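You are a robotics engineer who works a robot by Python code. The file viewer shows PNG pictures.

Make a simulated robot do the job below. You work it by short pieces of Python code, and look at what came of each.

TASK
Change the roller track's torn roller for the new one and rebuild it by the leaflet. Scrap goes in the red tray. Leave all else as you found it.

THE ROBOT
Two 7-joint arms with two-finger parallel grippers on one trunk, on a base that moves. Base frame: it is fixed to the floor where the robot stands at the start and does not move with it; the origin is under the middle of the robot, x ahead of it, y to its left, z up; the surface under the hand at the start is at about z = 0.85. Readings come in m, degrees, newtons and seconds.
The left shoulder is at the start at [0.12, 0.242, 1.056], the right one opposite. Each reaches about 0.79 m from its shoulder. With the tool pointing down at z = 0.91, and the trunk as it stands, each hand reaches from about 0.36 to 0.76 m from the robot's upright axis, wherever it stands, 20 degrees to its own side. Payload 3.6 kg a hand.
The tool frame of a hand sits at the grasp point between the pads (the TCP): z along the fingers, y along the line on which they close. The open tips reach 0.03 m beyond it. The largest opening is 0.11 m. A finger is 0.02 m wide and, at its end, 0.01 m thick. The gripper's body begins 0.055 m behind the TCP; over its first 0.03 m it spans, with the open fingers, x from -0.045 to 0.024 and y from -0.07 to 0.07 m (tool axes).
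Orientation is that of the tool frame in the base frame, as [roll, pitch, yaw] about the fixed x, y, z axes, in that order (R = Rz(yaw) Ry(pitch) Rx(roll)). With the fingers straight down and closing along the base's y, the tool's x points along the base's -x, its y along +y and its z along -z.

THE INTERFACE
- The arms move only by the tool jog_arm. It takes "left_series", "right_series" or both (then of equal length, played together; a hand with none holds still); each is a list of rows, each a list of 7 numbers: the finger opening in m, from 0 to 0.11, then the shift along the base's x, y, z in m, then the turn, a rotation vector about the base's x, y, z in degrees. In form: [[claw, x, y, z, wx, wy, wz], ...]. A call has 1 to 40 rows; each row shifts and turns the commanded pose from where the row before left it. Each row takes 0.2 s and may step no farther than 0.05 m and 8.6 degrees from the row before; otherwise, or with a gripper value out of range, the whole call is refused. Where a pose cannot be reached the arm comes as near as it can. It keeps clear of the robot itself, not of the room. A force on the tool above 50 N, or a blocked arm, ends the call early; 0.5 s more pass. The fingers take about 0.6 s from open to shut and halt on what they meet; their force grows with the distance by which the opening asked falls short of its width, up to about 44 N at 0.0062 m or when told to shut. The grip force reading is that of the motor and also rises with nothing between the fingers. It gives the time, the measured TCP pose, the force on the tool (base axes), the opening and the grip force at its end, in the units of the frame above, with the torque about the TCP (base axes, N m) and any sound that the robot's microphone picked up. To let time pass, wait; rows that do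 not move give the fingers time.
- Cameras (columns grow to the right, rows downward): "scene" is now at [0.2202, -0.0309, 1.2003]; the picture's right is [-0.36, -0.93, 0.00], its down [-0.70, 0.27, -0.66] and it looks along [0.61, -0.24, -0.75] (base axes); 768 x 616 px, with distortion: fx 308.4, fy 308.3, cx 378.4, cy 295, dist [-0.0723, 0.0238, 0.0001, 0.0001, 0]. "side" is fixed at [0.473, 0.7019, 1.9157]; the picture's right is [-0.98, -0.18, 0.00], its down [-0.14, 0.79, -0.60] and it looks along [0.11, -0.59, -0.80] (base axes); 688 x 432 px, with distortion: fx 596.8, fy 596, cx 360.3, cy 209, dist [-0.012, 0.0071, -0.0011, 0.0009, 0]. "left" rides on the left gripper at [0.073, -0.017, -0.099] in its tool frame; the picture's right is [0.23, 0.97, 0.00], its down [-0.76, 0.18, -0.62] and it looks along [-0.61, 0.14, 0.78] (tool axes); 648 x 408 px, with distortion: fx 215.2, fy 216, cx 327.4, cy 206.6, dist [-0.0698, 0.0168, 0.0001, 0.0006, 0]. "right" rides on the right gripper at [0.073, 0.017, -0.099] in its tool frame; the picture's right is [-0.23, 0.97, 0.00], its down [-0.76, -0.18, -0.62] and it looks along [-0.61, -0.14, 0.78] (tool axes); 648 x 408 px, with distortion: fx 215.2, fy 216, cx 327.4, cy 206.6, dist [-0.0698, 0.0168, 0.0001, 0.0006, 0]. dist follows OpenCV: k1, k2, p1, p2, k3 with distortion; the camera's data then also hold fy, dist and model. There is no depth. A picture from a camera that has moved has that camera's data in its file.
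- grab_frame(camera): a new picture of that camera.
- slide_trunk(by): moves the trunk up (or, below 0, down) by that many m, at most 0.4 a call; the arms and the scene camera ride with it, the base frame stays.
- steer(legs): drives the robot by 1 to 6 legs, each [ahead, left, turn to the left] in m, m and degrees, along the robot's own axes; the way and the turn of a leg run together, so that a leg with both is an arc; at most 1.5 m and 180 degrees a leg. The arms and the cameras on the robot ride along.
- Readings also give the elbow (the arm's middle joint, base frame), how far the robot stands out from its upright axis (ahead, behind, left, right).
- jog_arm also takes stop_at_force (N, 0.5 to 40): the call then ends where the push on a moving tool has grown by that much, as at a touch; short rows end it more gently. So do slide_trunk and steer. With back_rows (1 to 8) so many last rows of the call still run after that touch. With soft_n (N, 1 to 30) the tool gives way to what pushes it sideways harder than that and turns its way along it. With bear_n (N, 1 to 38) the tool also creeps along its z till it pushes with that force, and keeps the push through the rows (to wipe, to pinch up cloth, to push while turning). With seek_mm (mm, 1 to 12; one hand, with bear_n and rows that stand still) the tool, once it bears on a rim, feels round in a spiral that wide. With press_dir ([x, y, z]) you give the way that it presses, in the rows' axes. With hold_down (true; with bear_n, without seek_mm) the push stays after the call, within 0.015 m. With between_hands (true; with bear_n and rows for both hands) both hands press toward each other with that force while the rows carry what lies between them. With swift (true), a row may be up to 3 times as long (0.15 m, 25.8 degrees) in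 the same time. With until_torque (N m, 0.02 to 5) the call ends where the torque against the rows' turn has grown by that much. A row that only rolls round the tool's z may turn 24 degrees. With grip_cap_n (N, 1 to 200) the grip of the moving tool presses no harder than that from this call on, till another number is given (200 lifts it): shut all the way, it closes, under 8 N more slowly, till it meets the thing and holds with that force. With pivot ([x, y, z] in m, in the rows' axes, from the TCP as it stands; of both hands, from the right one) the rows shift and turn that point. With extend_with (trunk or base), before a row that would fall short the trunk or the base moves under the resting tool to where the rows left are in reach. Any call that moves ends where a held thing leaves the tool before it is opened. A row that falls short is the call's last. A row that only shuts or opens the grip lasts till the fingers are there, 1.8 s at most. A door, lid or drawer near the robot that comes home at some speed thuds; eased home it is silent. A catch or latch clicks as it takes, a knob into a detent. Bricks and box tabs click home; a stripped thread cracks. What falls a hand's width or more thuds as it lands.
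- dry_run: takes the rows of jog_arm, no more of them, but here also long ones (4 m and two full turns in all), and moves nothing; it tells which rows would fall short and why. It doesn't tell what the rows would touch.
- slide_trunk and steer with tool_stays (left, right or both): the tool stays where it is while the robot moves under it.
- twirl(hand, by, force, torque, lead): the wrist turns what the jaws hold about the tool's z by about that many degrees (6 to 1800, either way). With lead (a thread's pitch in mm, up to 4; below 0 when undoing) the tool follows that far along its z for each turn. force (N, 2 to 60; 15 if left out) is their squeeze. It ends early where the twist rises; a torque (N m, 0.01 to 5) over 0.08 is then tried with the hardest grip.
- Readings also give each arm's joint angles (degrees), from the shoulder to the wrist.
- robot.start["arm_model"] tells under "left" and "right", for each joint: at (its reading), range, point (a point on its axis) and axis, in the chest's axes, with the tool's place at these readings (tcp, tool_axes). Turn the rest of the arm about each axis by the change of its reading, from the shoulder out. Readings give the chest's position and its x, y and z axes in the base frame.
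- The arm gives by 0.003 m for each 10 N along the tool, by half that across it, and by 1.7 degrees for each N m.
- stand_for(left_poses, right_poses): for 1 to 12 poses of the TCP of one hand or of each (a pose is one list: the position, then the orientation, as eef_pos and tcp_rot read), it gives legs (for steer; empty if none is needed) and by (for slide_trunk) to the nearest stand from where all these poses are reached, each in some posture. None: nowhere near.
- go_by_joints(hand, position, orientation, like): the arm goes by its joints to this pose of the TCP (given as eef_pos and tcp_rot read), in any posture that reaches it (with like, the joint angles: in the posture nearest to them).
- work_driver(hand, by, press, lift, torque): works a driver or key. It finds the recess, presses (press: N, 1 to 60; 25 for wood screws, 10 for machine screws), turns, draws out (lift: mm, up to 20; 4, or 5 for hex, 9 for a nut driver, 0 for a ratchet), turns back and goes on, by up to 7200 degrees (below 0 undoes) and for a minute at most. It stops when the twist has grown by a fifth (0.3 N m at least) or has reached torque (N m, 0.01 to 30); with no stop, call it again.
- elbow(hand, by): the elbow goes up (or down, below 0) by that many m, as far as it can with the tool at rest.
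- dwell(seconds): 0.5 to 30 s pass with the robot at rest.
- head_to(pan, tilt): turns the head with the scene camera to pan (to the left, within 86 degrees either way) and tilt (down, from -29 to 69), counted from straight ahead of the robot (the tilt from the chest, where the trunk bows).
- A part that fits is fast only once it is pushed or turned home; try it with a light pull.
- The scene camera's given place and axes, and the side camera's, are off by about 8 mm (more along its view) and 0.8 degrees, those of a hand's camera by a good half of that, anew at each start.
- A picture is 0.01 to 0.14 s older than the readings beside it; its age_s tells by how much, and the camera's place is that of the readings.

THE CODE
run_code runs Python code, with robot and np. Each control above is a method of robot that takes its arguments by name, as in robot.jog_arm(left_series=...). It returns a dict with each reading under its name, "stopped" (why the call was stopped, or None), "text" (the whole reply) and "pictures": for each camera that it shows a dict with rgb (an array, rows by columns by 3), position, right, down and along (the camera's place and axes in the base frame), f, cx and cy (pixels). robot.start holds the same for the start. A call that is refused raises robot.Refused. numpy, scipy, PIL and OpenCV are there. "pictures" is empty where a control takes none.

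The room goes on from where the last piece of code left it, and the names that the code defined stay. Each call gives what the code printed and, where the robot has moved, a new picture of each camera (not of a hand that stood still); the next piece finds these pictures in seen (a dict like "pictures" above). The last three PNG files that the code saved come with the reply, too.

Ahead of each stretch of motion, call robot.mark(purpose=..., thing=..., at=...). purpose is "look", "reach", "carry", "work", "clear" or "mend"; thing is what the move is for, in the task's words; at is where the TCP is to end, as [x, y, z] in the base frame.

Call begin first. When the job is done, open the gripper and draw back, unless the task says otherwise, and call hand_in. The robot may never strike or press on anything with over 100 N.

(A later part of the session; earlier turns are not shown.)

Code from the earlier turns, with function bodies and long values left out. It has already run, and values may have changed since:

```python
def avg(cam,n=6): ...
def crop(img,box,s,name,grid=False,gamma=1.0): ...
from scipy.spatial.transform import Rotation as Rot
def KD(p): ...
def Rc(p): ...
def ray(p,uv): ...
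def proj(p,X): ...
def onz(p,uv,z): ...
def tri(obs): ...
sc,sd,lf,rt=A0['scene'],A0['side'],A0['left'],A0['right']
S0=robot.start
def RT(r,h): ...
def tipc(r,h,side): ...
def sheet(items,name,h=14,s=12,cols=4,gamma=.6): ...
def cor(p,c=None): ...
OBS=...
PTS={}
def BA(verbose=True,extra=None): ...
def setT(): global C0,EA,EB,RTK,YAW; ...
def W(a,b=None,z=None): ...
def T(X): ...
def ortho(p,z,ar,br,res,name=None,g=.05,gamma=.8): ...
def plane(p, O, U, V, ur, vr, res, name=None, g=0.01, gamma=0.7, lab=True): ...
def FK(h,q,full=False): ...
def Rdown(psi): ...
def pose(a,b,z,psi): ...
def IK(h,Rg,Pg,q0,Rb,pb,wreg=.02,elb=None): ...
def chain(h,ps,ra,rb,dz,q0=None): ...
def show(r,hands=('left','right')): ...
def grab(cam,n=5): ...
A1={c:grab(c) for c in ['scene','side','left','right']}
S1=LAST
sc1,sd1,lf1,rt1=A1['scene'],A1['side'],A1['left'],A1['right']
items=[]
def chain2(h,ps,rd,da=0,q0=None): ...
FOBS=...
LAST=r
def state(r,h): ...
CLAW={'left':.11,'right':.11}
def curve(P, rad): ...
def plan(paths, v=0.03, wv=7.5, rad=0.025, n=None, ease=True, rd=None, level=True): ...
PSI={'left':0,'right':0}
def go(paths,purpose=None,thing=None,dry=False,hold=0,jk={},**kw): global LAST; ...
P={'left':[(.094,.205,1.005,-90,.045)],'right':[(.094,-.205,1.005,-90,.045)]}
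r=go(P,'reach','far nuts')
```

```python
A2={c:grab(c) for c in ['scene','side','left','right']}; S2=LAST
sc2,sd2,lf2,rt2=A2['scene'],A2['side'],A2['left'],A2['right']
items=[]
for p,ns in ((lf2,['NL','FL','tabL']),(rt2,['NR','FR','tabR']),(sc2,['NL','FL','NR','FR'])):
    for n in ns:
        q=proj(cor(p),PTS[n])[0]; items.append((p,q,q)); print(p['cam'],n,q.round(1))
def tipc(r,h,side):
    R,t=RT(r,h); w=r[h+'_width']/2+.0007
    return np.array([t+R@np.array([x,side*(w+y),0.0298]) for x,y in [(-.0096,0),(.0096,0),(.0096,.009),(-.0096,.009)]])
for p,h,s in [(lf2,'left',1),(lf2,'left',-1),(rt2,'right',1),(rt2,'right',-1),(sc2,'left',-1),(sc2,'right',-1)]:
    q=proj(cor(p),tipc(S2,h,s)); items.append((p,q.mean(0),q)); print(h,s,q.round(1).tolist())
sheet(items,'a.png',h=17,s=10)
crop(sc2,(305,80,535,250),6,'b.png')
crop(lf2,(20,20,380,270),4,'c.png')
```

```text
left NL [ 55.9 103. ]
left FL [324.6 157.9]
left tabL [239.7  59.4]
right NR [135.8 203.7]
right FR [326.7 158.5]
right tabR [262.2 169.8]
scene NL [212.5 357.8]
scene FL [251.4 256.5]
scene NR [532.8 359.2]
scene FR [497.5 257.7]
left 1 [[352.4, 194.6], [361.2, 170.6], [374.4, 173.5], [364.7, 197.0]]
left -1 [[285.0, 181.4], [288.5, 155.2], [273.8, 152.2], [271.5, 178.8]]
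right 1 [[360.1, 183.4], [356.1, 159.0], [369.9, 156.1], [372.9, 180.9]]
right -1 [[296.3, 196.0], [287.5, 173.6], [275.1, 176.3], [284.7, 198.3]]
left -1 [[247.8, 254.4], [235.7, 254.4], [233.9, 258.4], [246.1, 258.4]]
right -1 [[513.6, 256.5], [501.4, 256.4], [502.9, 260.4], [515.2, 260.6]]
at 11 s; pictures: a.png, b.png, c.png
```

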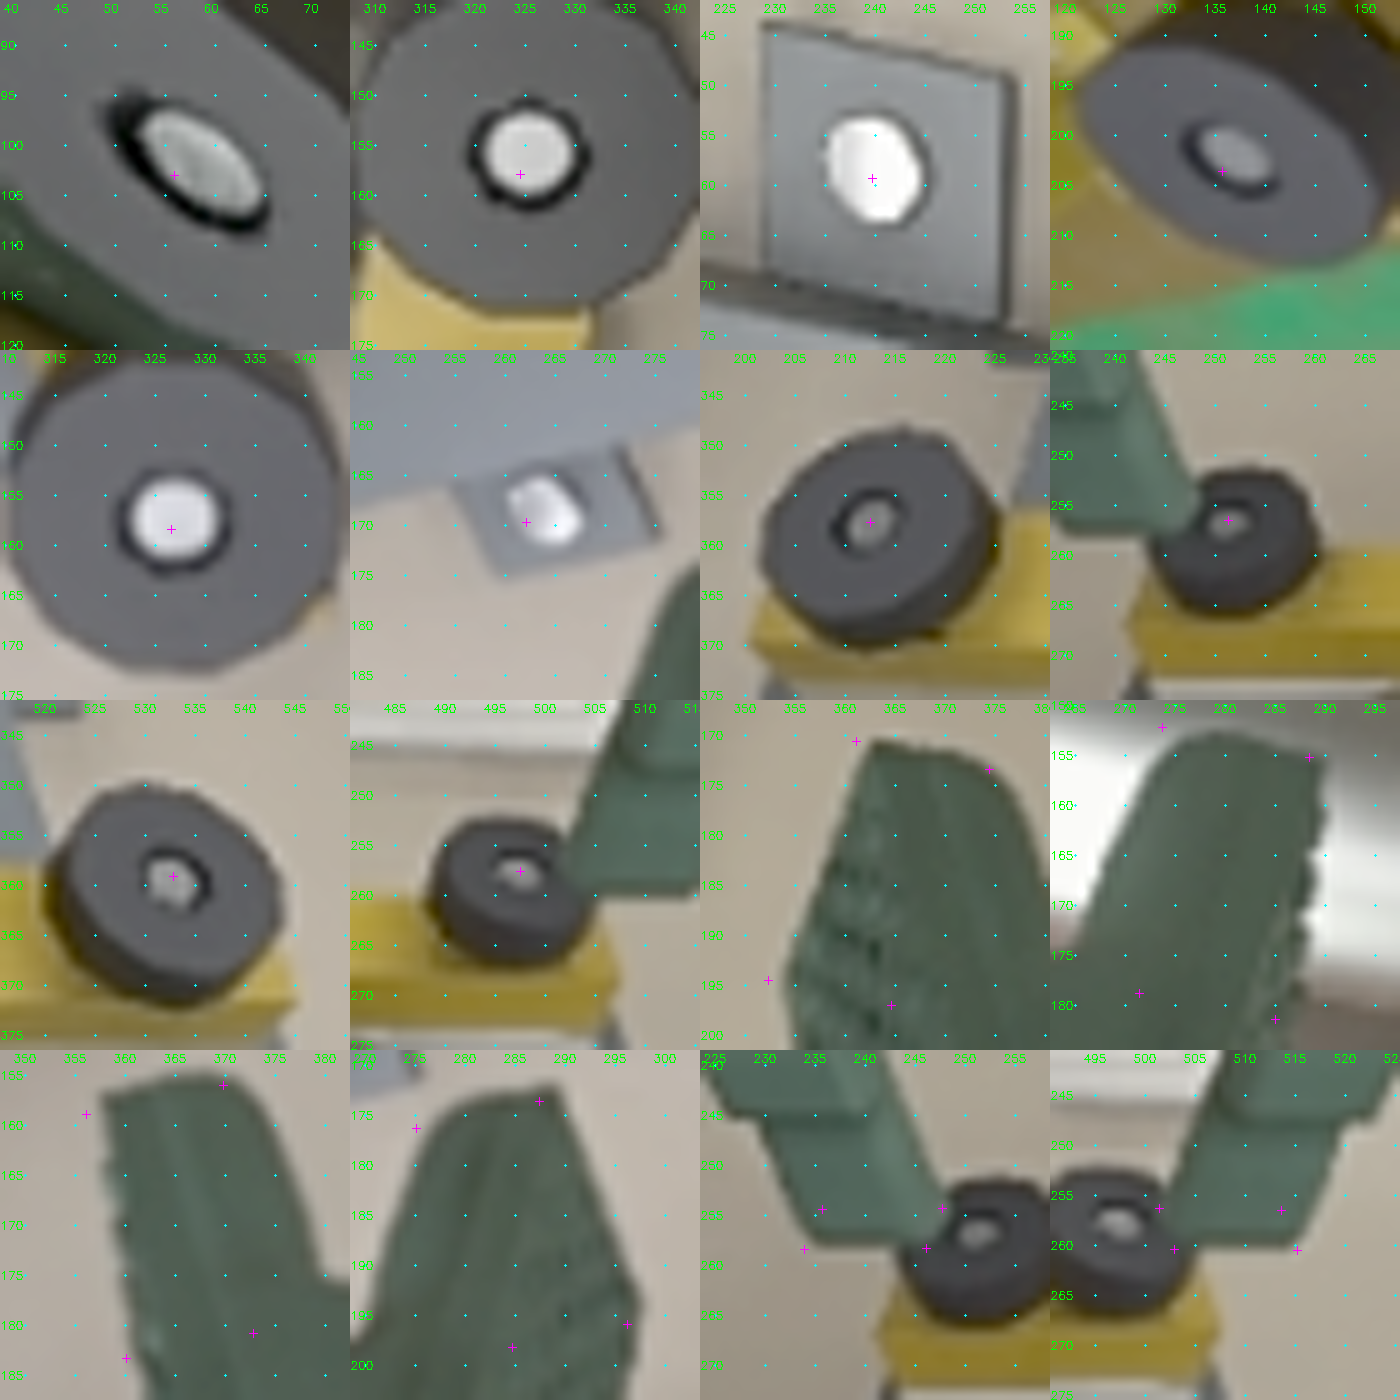

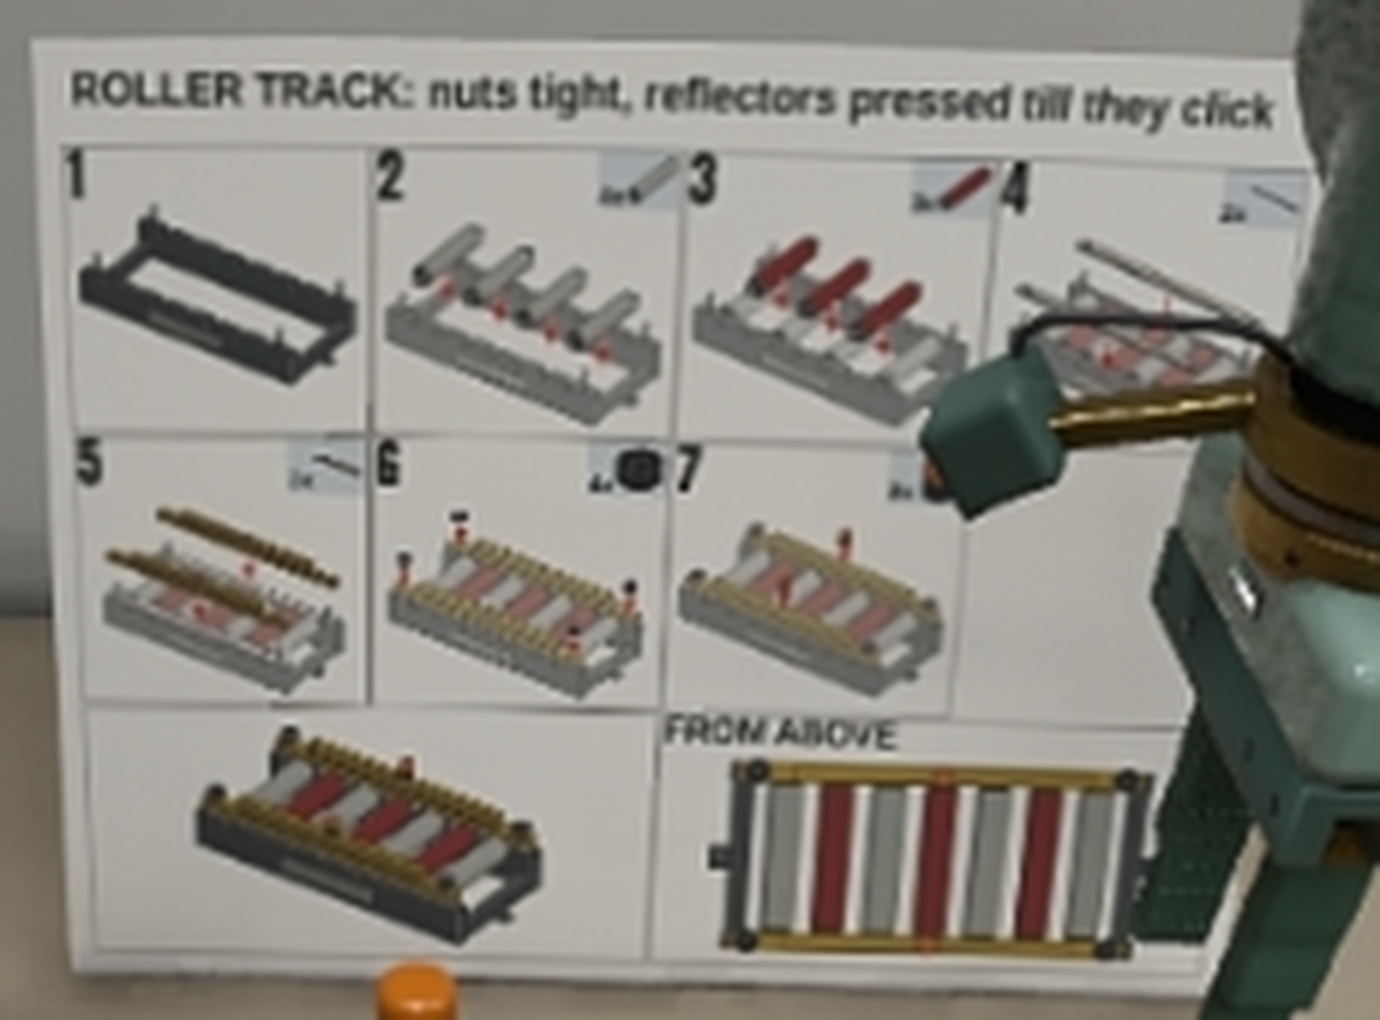

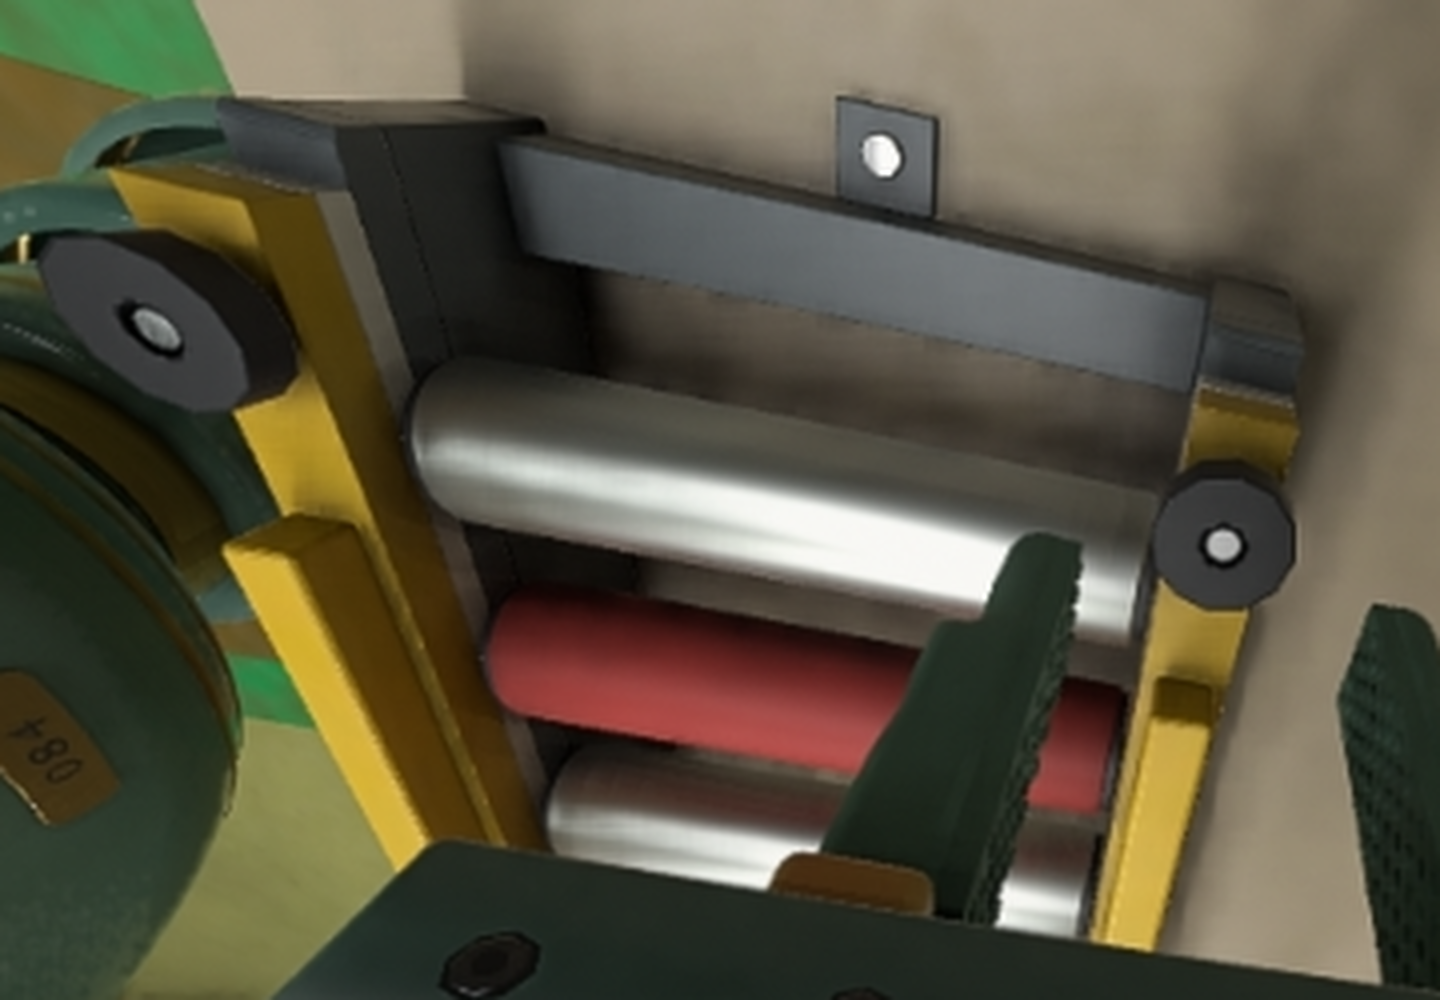

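```python
for p,rd,h in [(lf,S0,'left'),(lf1,S1,'left'),(lf2,S2,'left'),(rt,S0,'right'),(rt1,S1,'right'),(rt2,S2,'right')]:
    R,t=RT(rd,h); print(h,R.T@(p['position']-t),R.T@p['along'],R.T@p['right'])
OBS['NL']+=[(lf2,(57.8,101.9)),(sc2,(212.3,357.7))]
OBS['FL']+=[(lf2,(325.5,156.1)),(sc2,(251.5,256.5))]
OBS['NR']+=[(rt2,(136.7,202.6)),(sc2,(532.8,359.4))]
OBS['FR']+=[(rt2,(327.0,157.7)),(sc2,(497.4,257.6))]
OBS['tabL']+=[(lf2,(240.0,58.4))];OBS['tabR']+=[(rt2,(264.0,168.6))]
FOBS+=[(lf2,S2,'left',1,1,0,(362.7,170.3)),(lf2,S2,'left',1,-1,0,(353.8,194)),(lf2,S2,'left',-1,1,0,(290.2,155.3)),
       (rt2,S2,'right',1,1,0,(357.4,157.0)),(rt2,S2,'right',-1,1,0,(289.0,171.8)),(rt2,S2,'right',-1,-1,0,(298,194.5)),
       (sc2,S2,'left',-1,1,1,(235,258)),(sc2,S2,'right',-1,-1,1,(515.3,260.2))]
s=BA(); setT(); print(C0,YAW)
for n in ['NL','FL','NR','FR','baseNL','tabL','tabR']: print(n,T(PTS[n]))
print(T(onz(cor(lf2),(325.5,156.1),.9482)),T(onz(cor(rt2),(327.0,157.7),.9482)))
show(LAST)
```

```text
left [ 0.0728 -0.0176 -0.0998] [-0.6074  0.1398  0.7819] [0.2262 0.9741 0.0014]
left [ 0.0738 -0.0174 -0.1002] [-0.6064  0.142   0.7823] [ 0.2271  0.9739 -0.0007]
left [ 0.0728 -0.0173 -0.099 ] [-0.6067  0.1451  0.7816] [ 0.2311  0.9729 -0.0012]
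right [ 0.073   0.0176 -0.0983] [-0.6077 -0.1432  0.7812] [-0.229   0.9734  0.0003]
right [ 0.0737  0.017  -0.0989] [-0.6063 -0.1431  0.7823] [-0.2291  0.9734  0.0006]
right [ 0.0733  0.0185 -0.0973] [-0.6072 -0.1412  0.7819] [-0.2266  0.9739 -0.0001]
cost 39.27898399445775 finger [0.0096 0.0299 0.0007]
scene [ 8.1648 -4.9136  9.3651] [0.3311 0.0317 0.2288]
side [ 0.8184 -2.8677  2.9272] [-0.1685 -0.3226  0.028 ]
left [ 3.2947 -0.9653  7.3728] [-0.3573  0.2539 -0.0764]
right [-0.4935 -0.0772 -1.7272] [-0.1167 -0.2725 -0.1771]
[('left-1', 'scene', array([-1.1,  0.2])), ('right1', 'right', array([ 1. , -1.1])), ('left-1', 'left', array([ 1., -0.])), ('left1', 'scene', array([1. , 0.3])), ('left1', 'scene', array([1.1, 0.3])), ('left1', 'left', array([-1. ,  0.1])), ('left-1', 'left', array([-1. , -0.3])), ('right1', 'right', array([-0.7,  1.2])), ('right-1', 'right', array([-1.1,  1.1])), ('right-1', 'right', array([-1.3,  0.8])), ('left-1', 'scene', array([-1.1,  0.2]))]
[0.617  0.0228 0.    ] -22.260916325020176
NL [-0.0942  0.2052  0.9476]
FL [0.0942 0.2051 0.9473]
NR [-0.0936 -0.2054  0.9475]
FR [ 0.0936 -0.2049  0.9476]
baseNL [-0.1039  0.2346  0.8497]
tabL [-0.0006  0.2442  0.8535]
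tabR [-0.0003 -0.2441  0.8547]
[0.0939 0.206  0.9482] [ 0.0934 -0.2047  0.9482]
t 11.3 stopped None
 left T[0.093  0.2045 1.0052] psi -90.1 tilt(-0.2,0.0) w 0.0453 grip 0.1 F[0.2 0.5 0.3] M[ 0.01  0.03 -0.01] q[102, 37, -85, 86, 131, -118, 0]
 right T[ 0.0915 -0.2064  1.0048] psi -90.3 tilt(-0.1,-0.1) w 0.0457 grip 0.1 F[-0.9 -0.7  0.1] M[-0.01  0.02 -0.01] q[112, 37, -102, 87, -112, 104, -73]
  >> left joints allow a turn about the tool's z of: [200.0, -200.0] | right joints allow a turn about the tool's z of: [270.0, -100.0]
at 11 s; pictures: none, as the robot has not moved
```

```python
MP={'left':np.array([.0732,-.0174,-.099]),'right':np.array([.0732,.0174,-.099])}
def mountR(h):
    s=1 if h=='left' else -1
    al=np.array([-.6070,s*.1424,.7818]);al/=np.linalg.norm(al); rg=np.array([s*.2284,.9736,0]);rg-=al*(rg@al);rg/=np.linalg.norm(rg)
    return np.array([rg,np.cross(al,rg),al])
def camtcp(p,h):
    R=Rc(p).T@mountR(h); return R,np.array(p['position'])-R@MP[h]
for p,rd,h in [(lf2,S2,'left'),(rt2,S2,'right')]: print(T(camtcp(p,h)[1]),T(rd[h+'_eef_pos']))
def pose_est(r,h):
    R,t=RT(r,h)
    p=r['pictures'].get(h) if r.get('pictures') else None
    if p is None:
        f=robot.grab_frame(camera=h); p=f['pictures'][h] if 'pictures' in f else f
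    R2,t2=camtcp(p,h)
    return Rot.from_matrix([R,R2]).mean().as_matrix(),(t+t2)/2,t2
def state(r,h):
    if '_st'+h not in r:
        R,t,t2=pose_est(r,h); Rl=RTK.T@R
        r['_st'+h]=(T(t),np.degrees(np.arctan2(-Rl[1,0],-Rl[0,0])),R); r['_c'+h]=T(t2)
    return r['_st'+h]
def show(r,hands=('left','right')):
    s='t %.1f stopped %s'%(r['t'],r['stopped'])
    for h in hands:
        p,psi,R=state(r,h); Rl=RTK.T@R
        s+='\n %s T%s cam%s psi %.1f tilt(%.1f,%.1f) w %.4f grip %.1f F%s M%s q%s'%(h,(p*1000).round(1),((r['_c'+h]-p)*1000).round(1),psi,np.degrees(Rl[0,2]),np.degrees(Rl[1,2]),r[h+'_width'],r[h+'_finger_force'],(np.array(r[h+'_contact_force'])@RTK).round(1),(np.array(r[h+'_ft_torque'])@RTK).round(2),np.round(r[h+'_joint angles']).astype(int).tolist())
    ex=[l for l in r['text'].split('\n') if not l.startswith(('left_','right_','t:','trunk travel','robot x','stands out','chest','head pan'))]
    print(s+('\n  >> '+' | '.join(ex) if ex else ''))
NUT={'FL':np.array([.0941,.2053]),'FR':np.array([.0936,-.2049]),'NL':np.array([-.0942,.2052]),'NR':np.array([-.0936,-.2054])}
r=go({'left':[(*NUT['FL'],.9645,-90,.04)],'right':[(*NUT['FR'],.9645,-90,.04)]},'reach','far nuts',v=.015)
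def tw(h,by,thing,**k):
    global LAST
    robot.mark(purpose='work',thing=thing,at=[float(x) for x in LAST[h+'_eef_pos']])
    r=robot.twirl(hand=h,by=by,**k); LAST=r; show(r,(h,))
    p,psi,R=state(r,h)
    # unwrap psi by the wrist joint
    j=r[h+'_joint angles'][6]; est=(-90+j-10) if h=='left' else (-90-(j+60))
    PSI[h]=psi+360*round((est-psi)/360)
    CLAW[h]=r[h+'_width'] if r[h+'_finger_force']<3 else 0.0
    print('  psi',PSI[h],'claw',CLAW[h]); return r
if r['stopped'] is None: r=tw('left',-360,'far left nut',force=25,torque=1.2,lead=-1.25)
```

```text
[0.0935 0.2042 1.0053] [0.093  0.2045 1.0052]
[ 0.0928 -0.2063  1.003 ] [ 0.0915 -0.2064  1.0048]
t 12.8 stopped None
 left T[ 93.5 204.8 965. ] cam[ 0.3 -0.4 -0.1] psi -90.0 tilt(0.1,0.1) w 0.0410 grip 0.1 F[-0.4 -0.3  0. ] M[0.02 0.02 0.  ] q[96, 37, -85, 87, 124, -113, -3]
 right T[  94.6 -203.   965. ] cam[ 0.4 -0.5 -0.5] psi -89.8 tilt(0.1,-0.1) w 0.0404 grip 0.1 F[0.5 0.6 0.1] M[-0.02  0.01 -0.03] q[108, 36, -102, 87, -114, 100, -71]
  >> left joints allow a turn about the tool's z of: [190.0, -200.0] | right joints allow a turn about the tool's z of: [270.0, -100.0]
t 34.9 stopped None
 left T[ 92.7 205.  965.1] cam[-0.  -0.1  0.1] psi 90.2 tilt(-0.1,-0.0) w 0.0419 grip 0.1 F[-0.1  0.8  0.9] M[-0.01  0.04  0.02] q[116, 34, -116, 87, 131, -89, 165]
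  >> fingers rolled: -360.0 | strokes: 3
  psi 90.24528325044129 claw 0.0419
at 35 s; pictures: scene, right, left, side
```

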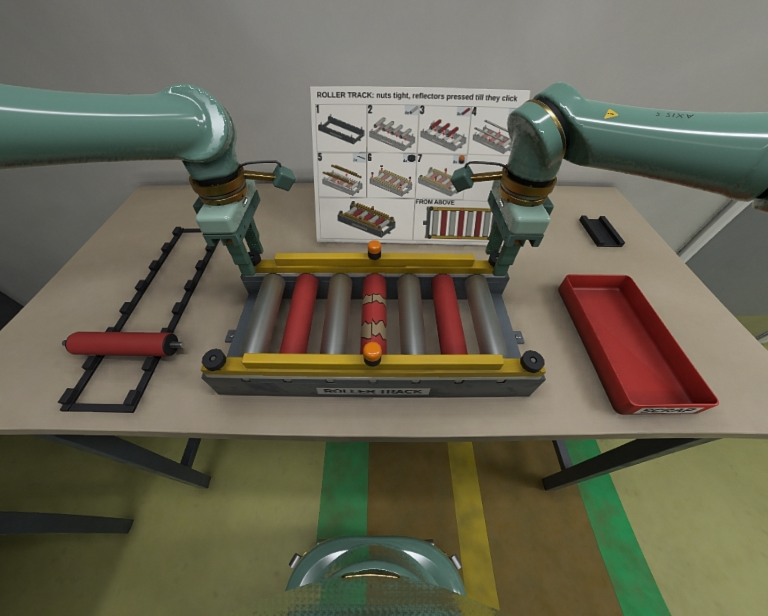

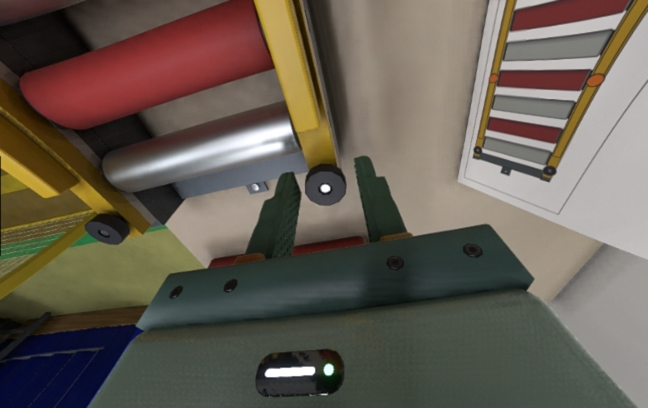

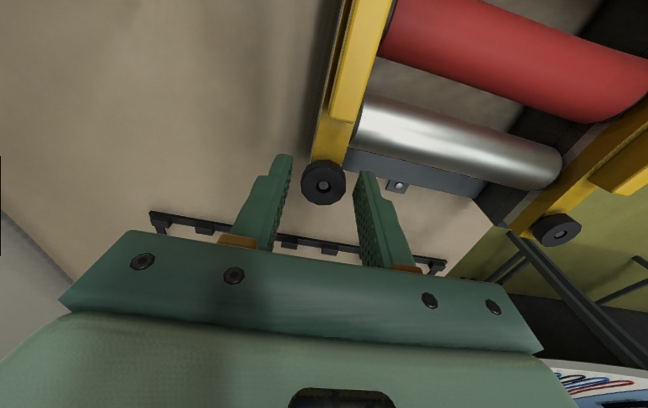

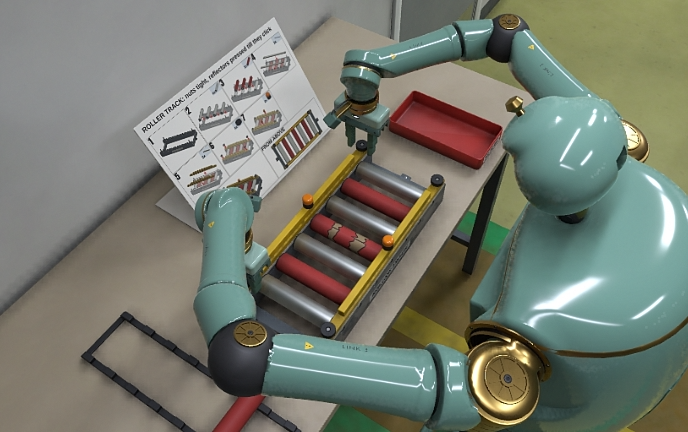

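```python
print(LAST['text'])
A3={c:grab(c) for c in ['scene','side','left','right']}; S3=LAST
sc3,sd3,lf3,rt3=A3['scene'],A3['side'],A3['left'],A3['right']
def pw(p,*pts): return proj(cor(p),W(np.array(pts,float)))
items=[(lf3,(323,183),pw(lf3,*[(*NUT['FL'],z) for z in (.9475,.9495,.9515)])),(rt3,(325,185),pw(rt3,*[(*NUT['FR'],z) for z in (.9475,.9495,.9515)])),
(lf3,(557,232),pw(lf3,(*NUT['NL'],.9475))),(rt3,(105,230),pw(rt3,(*NUT['NR'],.9475)))]
sheet(items,'a.png',h=30,s=11,cols=2,gamma=.5)
```

```text
t: 34.9
left_eef_pos: [0.7805, 0.1775, 0.965]
left_tcp_rot: [179.9, 0.0, -112.0]
left_contact_force: [0.2, 0.8, 0.9]
left_mean force: [-0.09, -0.13, -0.12]
left_ft_torque: [0.01, 0.04, 0.02]
left_width: 0.0419
left_finger_force: 0.1
left_joint angles: [116.4, 34.1, -115.6, 87.0, 131.4, -89.4, 164.6]
left_elbow: [0.6594, 0.4338, 1.2241]
right_eef_pos: [0.6275, -0.2002, 0.9656]
right_tcp_rot: [179.9, 0.2, 68.0]
right_contact_force: [0.3, 0.7, 0.8]
right_mean force: [0.04, 0.11, -0.14]
right_ft_torque: [0.03, 0.02, 0.01]
right_width: 0.0404
right_finger_force: 0.0
right_joint angles: [107.9, 36.2, -102.3, 87.0, -114.0, 99.6, -71.2]
right_elbow: [0.3614, -0.306, 1.1922]
trunk travel left (down, up): [-0.274, 0.489]
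robot x, y, heading: [0.1898, 0.1947, -22.3]
stands out: [0.613, 0.306, 0.472, 0.475]
chest position: [0.2466, 0.1748, 1.1613]
chest axes: [[0.9118, -0.3727, -0.1725], [0.3784, 0.9257, 0.0], [0.1596, -0.0653, 0.985]]
head pan, tilt: [0.0, 49.9]
fingers rolled: -360.0
strokes: 3
at 35 s; pictures: a.png
```

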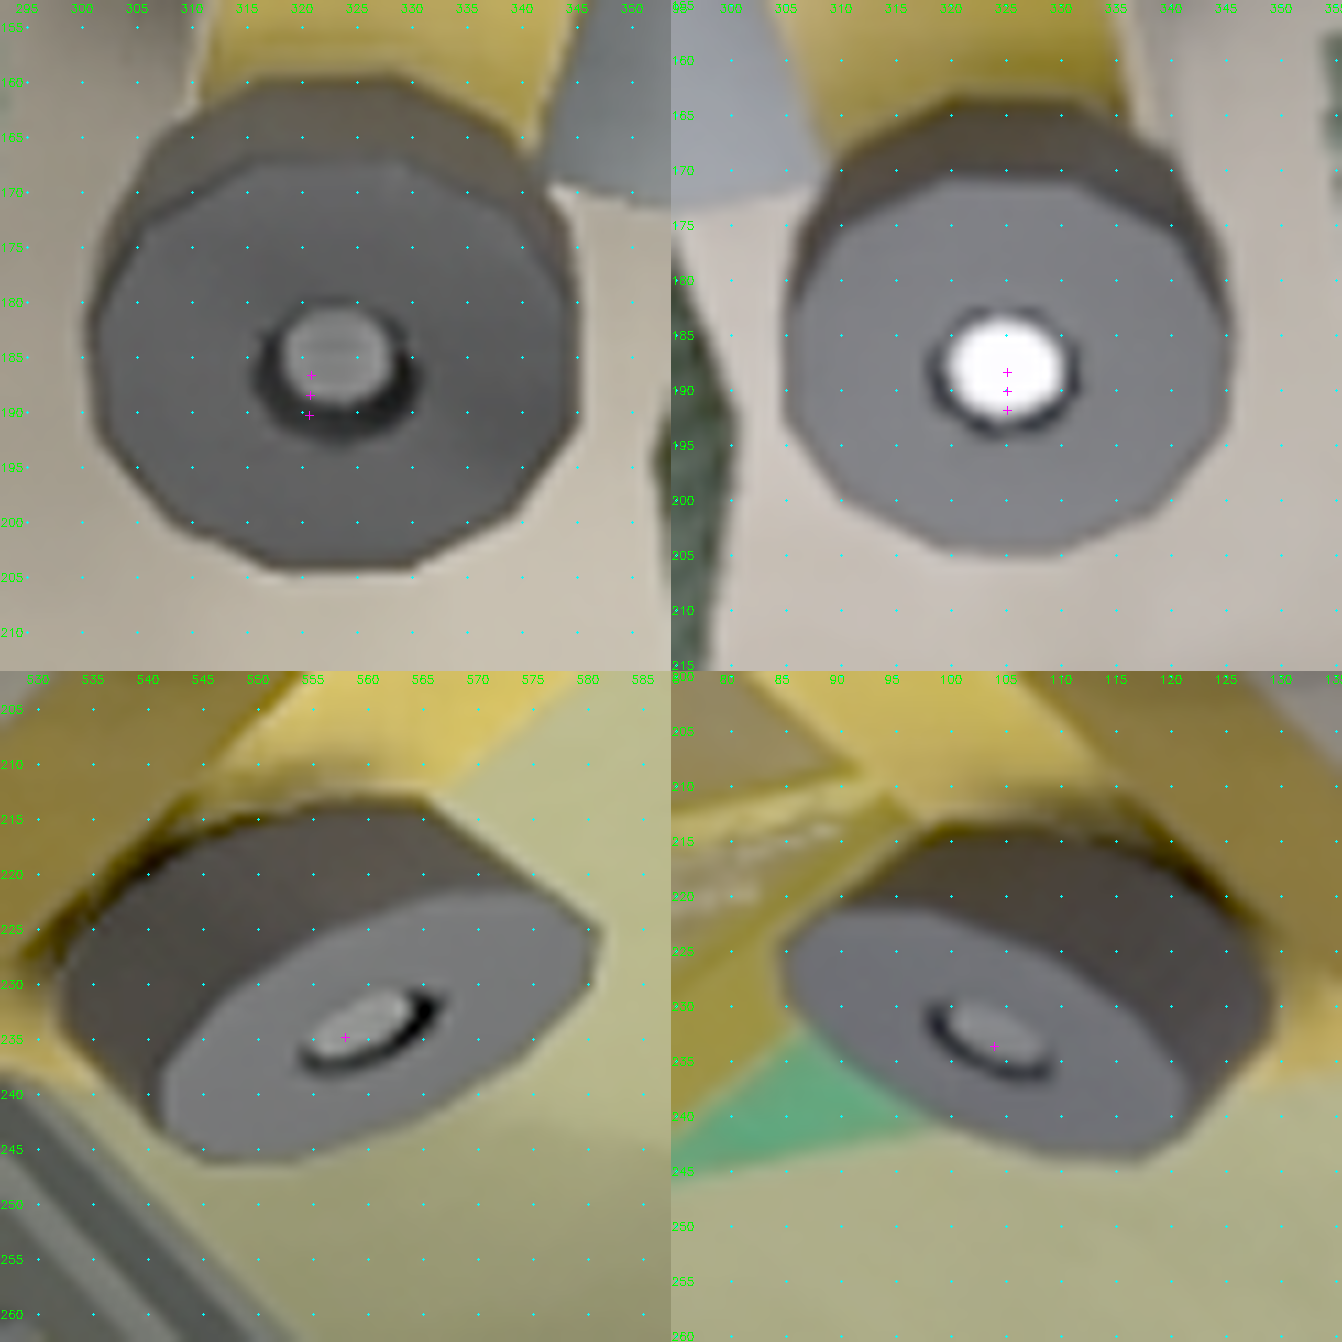

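```python
import time
t0=time.time()
r=tw('left',-1440,'far left nut',force=20,torque=1.2,lead=-1.25)
print(time.time()-t0)
lf4=grab('left')
sheet([(lf4,(323,183))],'a.png',h=45,s=8,cols=1,gamma=.5)
```

```text
t 102.4 stopped None
 left T[ 94.  205.  968.7] cam[ 0.3 -0.2  0.4] psi 91.3 tilt(0.3,0.5) w 0.0419 grip 0.1 F[ 0.   0.  -0.7] M[0.   0.02 0.01] q[116, 34, -114, 87, 131, -92, 167]
  >> fingers rolled: -900.0 | strokes: 6
  psi 91.31866239117959 claw 0.0419
62.93119406700134
at 102 s; pictures: scene, left, side, a.png
```

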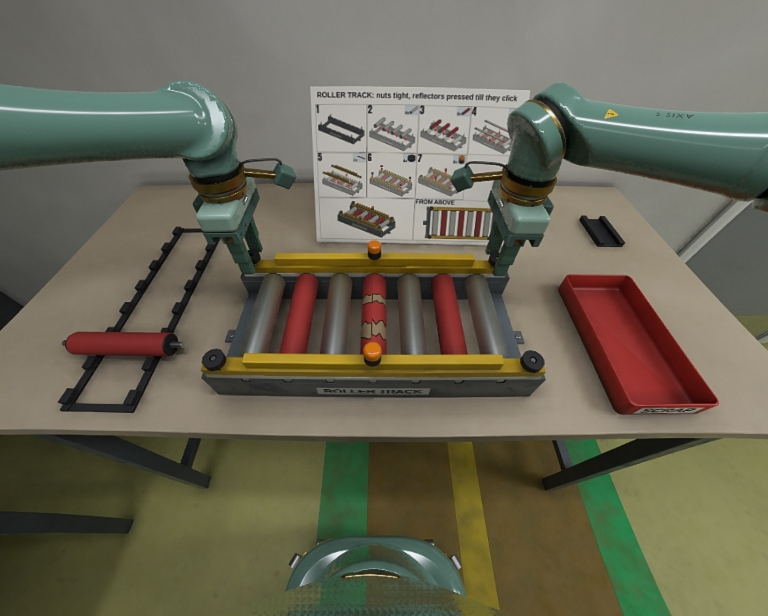

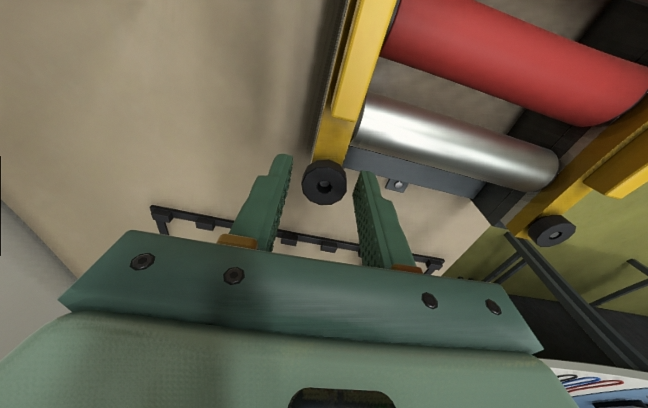

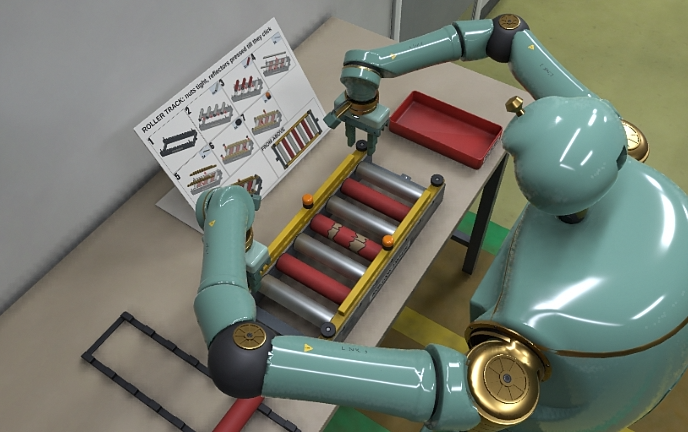

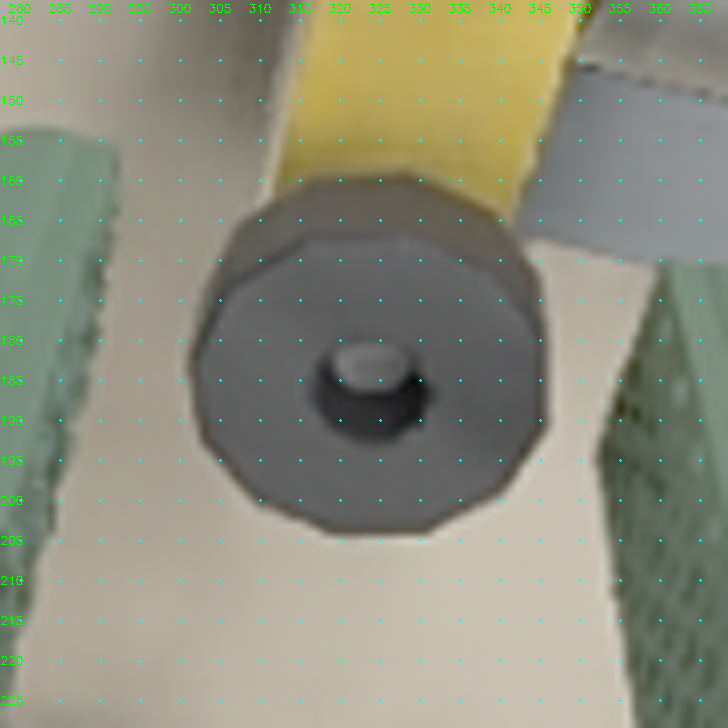

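```python
r=tw('left',-1440,'far left nut',force=15,lead=-1.25)
lf4=grab('left')
sheet([(lf4,(323,183))],'a.png',h=45,s=8,cols=1,gamma=.5)
```

```text
t 131.1 stopped it has come off its thread and is still held
 left T[ 94.6 204.7 975.1] cam[ 0.3 -0.4  0.4] psi 91.5 tilt(-0.0,0.7) w 0.0271 grip 11.5 F[ 0.1 -0.2 -0.6] M[0.01 0.01 0.  ] q[116, 34, -114, 87, 132, -92, 167]
  >> fingers rolled: -360.0 | strokes: 3 | stopped: it has come off its thread and is still held
  psi 91.46652152106635 claw 0.0
at 131 s; pictures: scene, left, side, a.png
```

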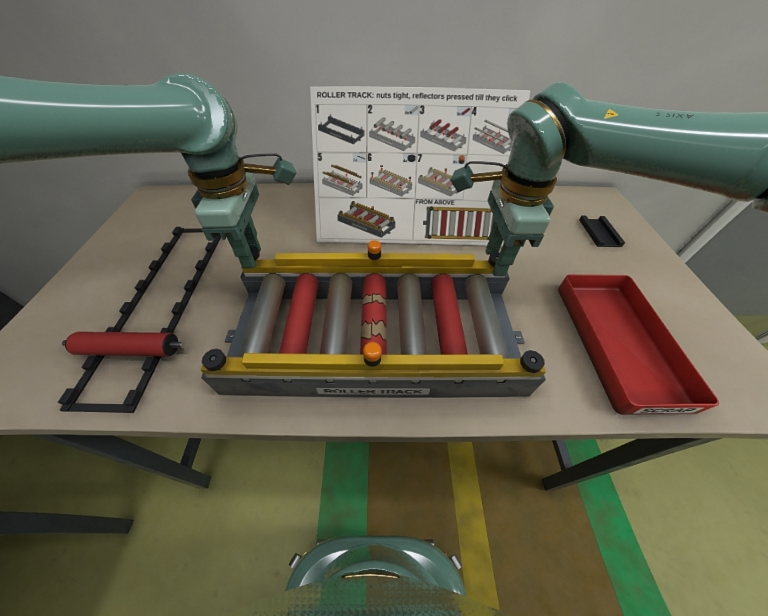

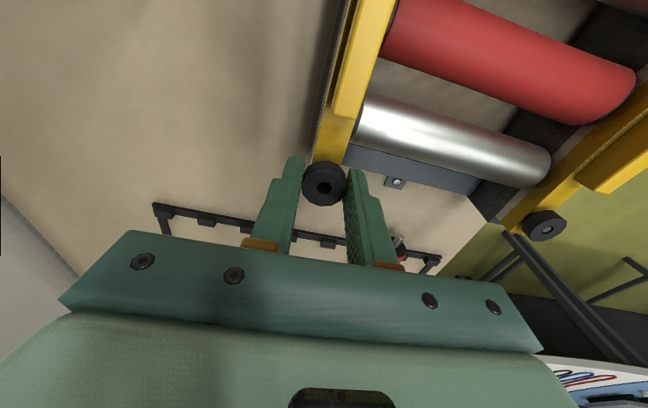

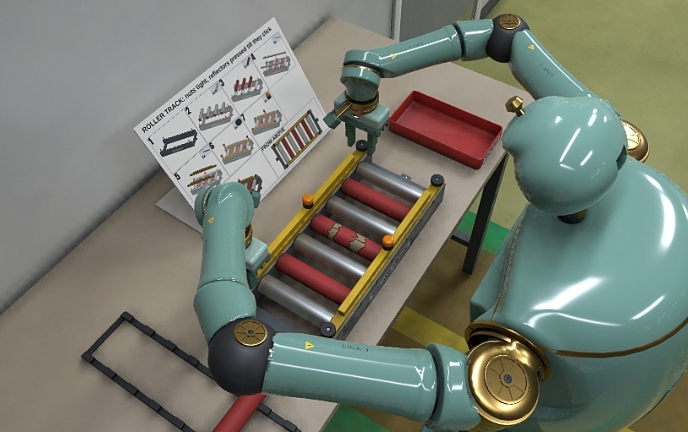

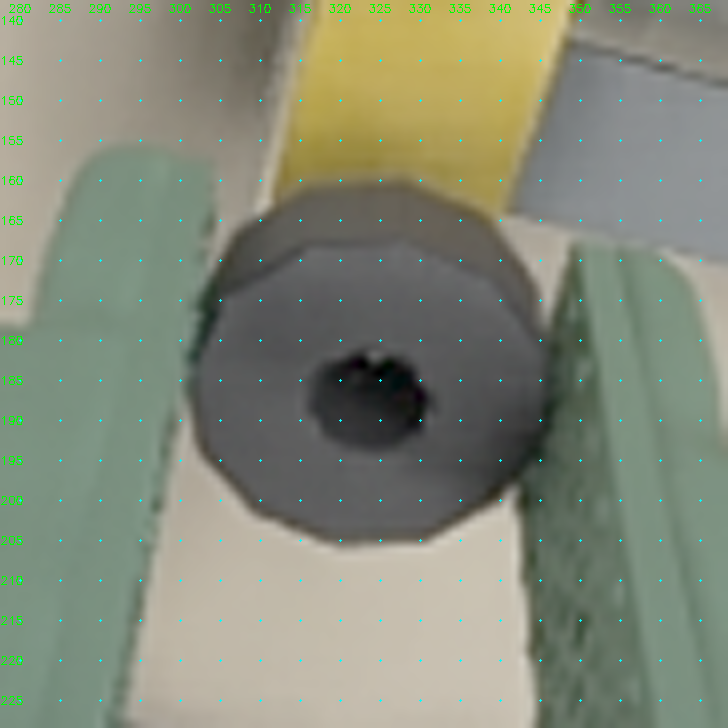

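```python
p,psi,R=state(LAST,'right'); print(p,LAST['_cright'])
d=np.array([NUT['FR'][0]-.0948,NUT['FR'][1]+.2033,0])
robot.mark(purpose='reach',thing='far right nut',at=[float(x) for x in W(*NUT['FR'],.9645)])
LAST=robot.jog_arm(right_series=[[.034]+[float(x) for x in RTK@d]+[0,0,0]]); show(LAST,('right',))
def undo(h,thing):
    tot=0
    for i in range(4):
        r=tw(h,-1800,thing,force=25 if i==0 else 15,lead=-1.25,**({'torque':1.2} if i==0 else {}))
        if r['stopped']: break
    return r
r=undo('right','far right nut')
```

```text
[ 0.0946 -0.203   0.9651] [ 0.095  -0.2035  0.9645]
t 132.0 stopped None
 right T[  92.7 -205.2  964.9] cam[ 0.2  0.7 -0.1] psi -89.7 tilt(0.1,-0.2) w 0.0345 grip 0.1 F[ 0.9 -0.5  0.3] M[0.01 0.01 0.  ] q[108, 37, -102, 88, -114, 100, -71]
  >> right joints allow a turn about the tool's z of: [270.0, -100.0]
t 201.3 stopped None
 right T[  94.4 -204.   969.1] cam[ 0.9 -0.6  0.2] psi -9.5 tilt(0.6,0.2) w 0.0421 grip 0.1 F[-0.1  0.3  0.4] M[ 0.01 -0.02 -0.01] q[114, 35, -112, 88, -105, 92, -149]
  >> fingers rolled: -980.0 | strokes: 6
  psi -9.49515669618324 claw 0.0421
t 242.1 stopped it has come off its thread and is still held
 right T[  94.2 -205.   976.1] cam[ 0.1 -0.3 -0.5] psi -8.8 tilt(0.5,0.1) w 0.0272 grip 12.3 F[-0.9  0.3  0.2] M[-0.04  0.01 -0.01] q[116, 35, -112, 88, -104, 93, -150]
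  >> fingers rolled: -540.0 | strokes: 4 | stopped: it has come off its thread and is still held
  psi -8.813897794869128 claw 0.0
at 242 s; pictures: scene, right, side
```

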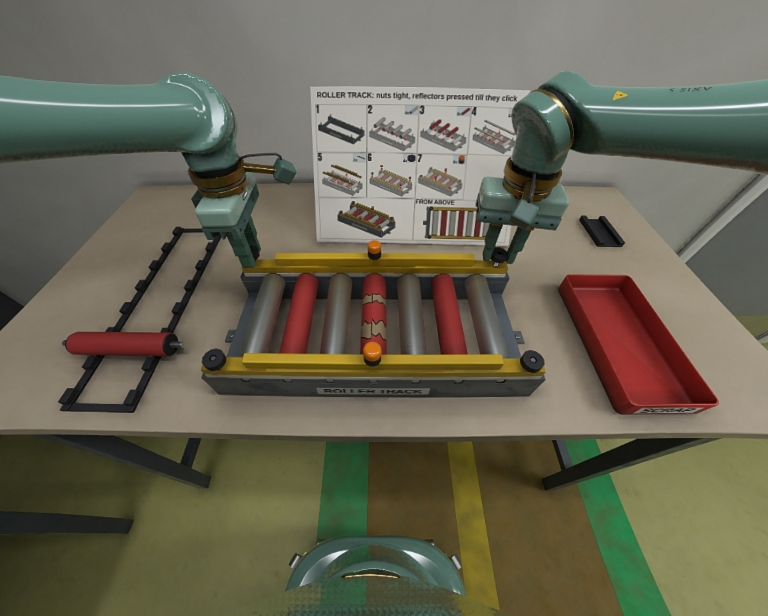

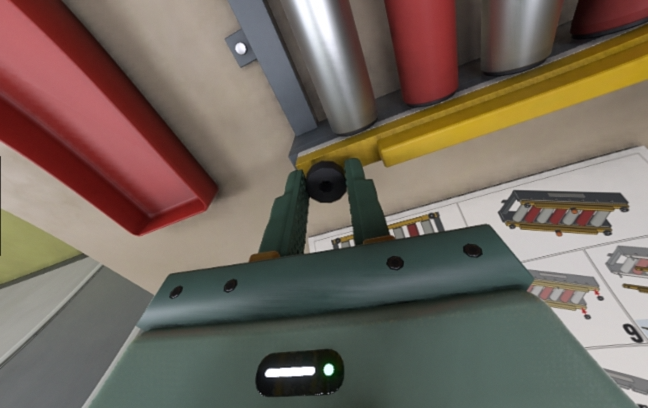

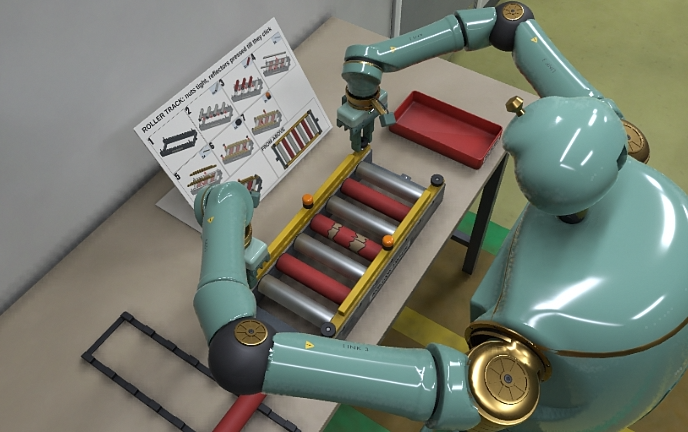

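```python
CLAW['left']=CLAW['right']=.023
PARK={'FL':(.055,.295),'FR':(.055,-.295),'NL':(-.105,.295),'NR':(-.105,-.295)}
P={}
for h,n in (('left','FL'),('right','FR')):
    p,psi,R=state(LAST,h); ps=PSI[h]
    P[h]=[(p[0],p[1],1.005,ps),(*PARK[n],1.0,ps+(-90-ps)*.7),(*PARK[n],.90,-90),(*PARK[n],.886,-90)]
go(P,dry=True,v=.025,wv=8,rad=.018)
r=go(P,'carry','far nuts',v=.025,wv=8,rad=.018)
r=go({'left':[(*PARK['FL'],.879)],'right':[(*PARK['FR'],.879)]},v=.002,ease=False,jk=dict(stop_at_force=3))
```

```text
26 rows: every row is in reach
t 247.7 stopped None
 left T[ 55.6 295.9 886.6] cam[ 0.1  0.1 -0.3] psi -89.9 tilt(-0.1,0.1) w 0.0269 grip 27.0 F[-0.5  0.9 -0.3] M[-0.02  0.01  0.01] q[82, 52, -80, 96, 112, -106, -14]
 right T[  53.6 -294.8  885.2] cam[-1.  -0.6 -0.1] psi -89.8 tilt(0.3,-0.2) w 0.0270 grip 29.5 F[ 0.1  0.3 -0.5] M[-0.01 -0.02 -0.02] q[104, 51, -110, 96, -115, 86, -70]
  >> left joints allow a turn about the tool's z of: [160.0, -190.0] | right joints allow a turn about the tool's z of: [270.0, -100.0]
t 249.2 stopped stopped in row 4 (right hand): the force on the tool changed by as much as was asked; the commanded pose now lies on the row's line, as far along as the tool got
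 left T[ 53.8 293.6 881.1] cam[-0.6 -0.1 -0.2] psi -89.8 tilt(-0.1,0.0) w 0.0269 grip 27.8 F[-0.1 -1.3  0.3] M[0. 0. 0.] q[81, 52, -80, 96, 111, -105, -14]
 right T[  54.8 -295.   882. ] cam[ 0.5 -0.5 -1.2] psi -89.8 tilt(-0.1,0.3) w 0.0270 grip 29.0 F[ 0.5 -0.6  0.2] M[-0.01 -0.04  0.01] q[103, 51, -110, 95, -114, 86, -71]
  >> left joints allow a turn about the tool's z of: [160.0, -190.0] | right joints allow a turn about the tool's z of: [270.0, -100.0] | stopped in row 4 (right hand): the force on the tool changed by as much as was asked; the commanded pose now lies on the row's line, as far along as the tool got
at 249 s; pictures: scene, right, left, side
```

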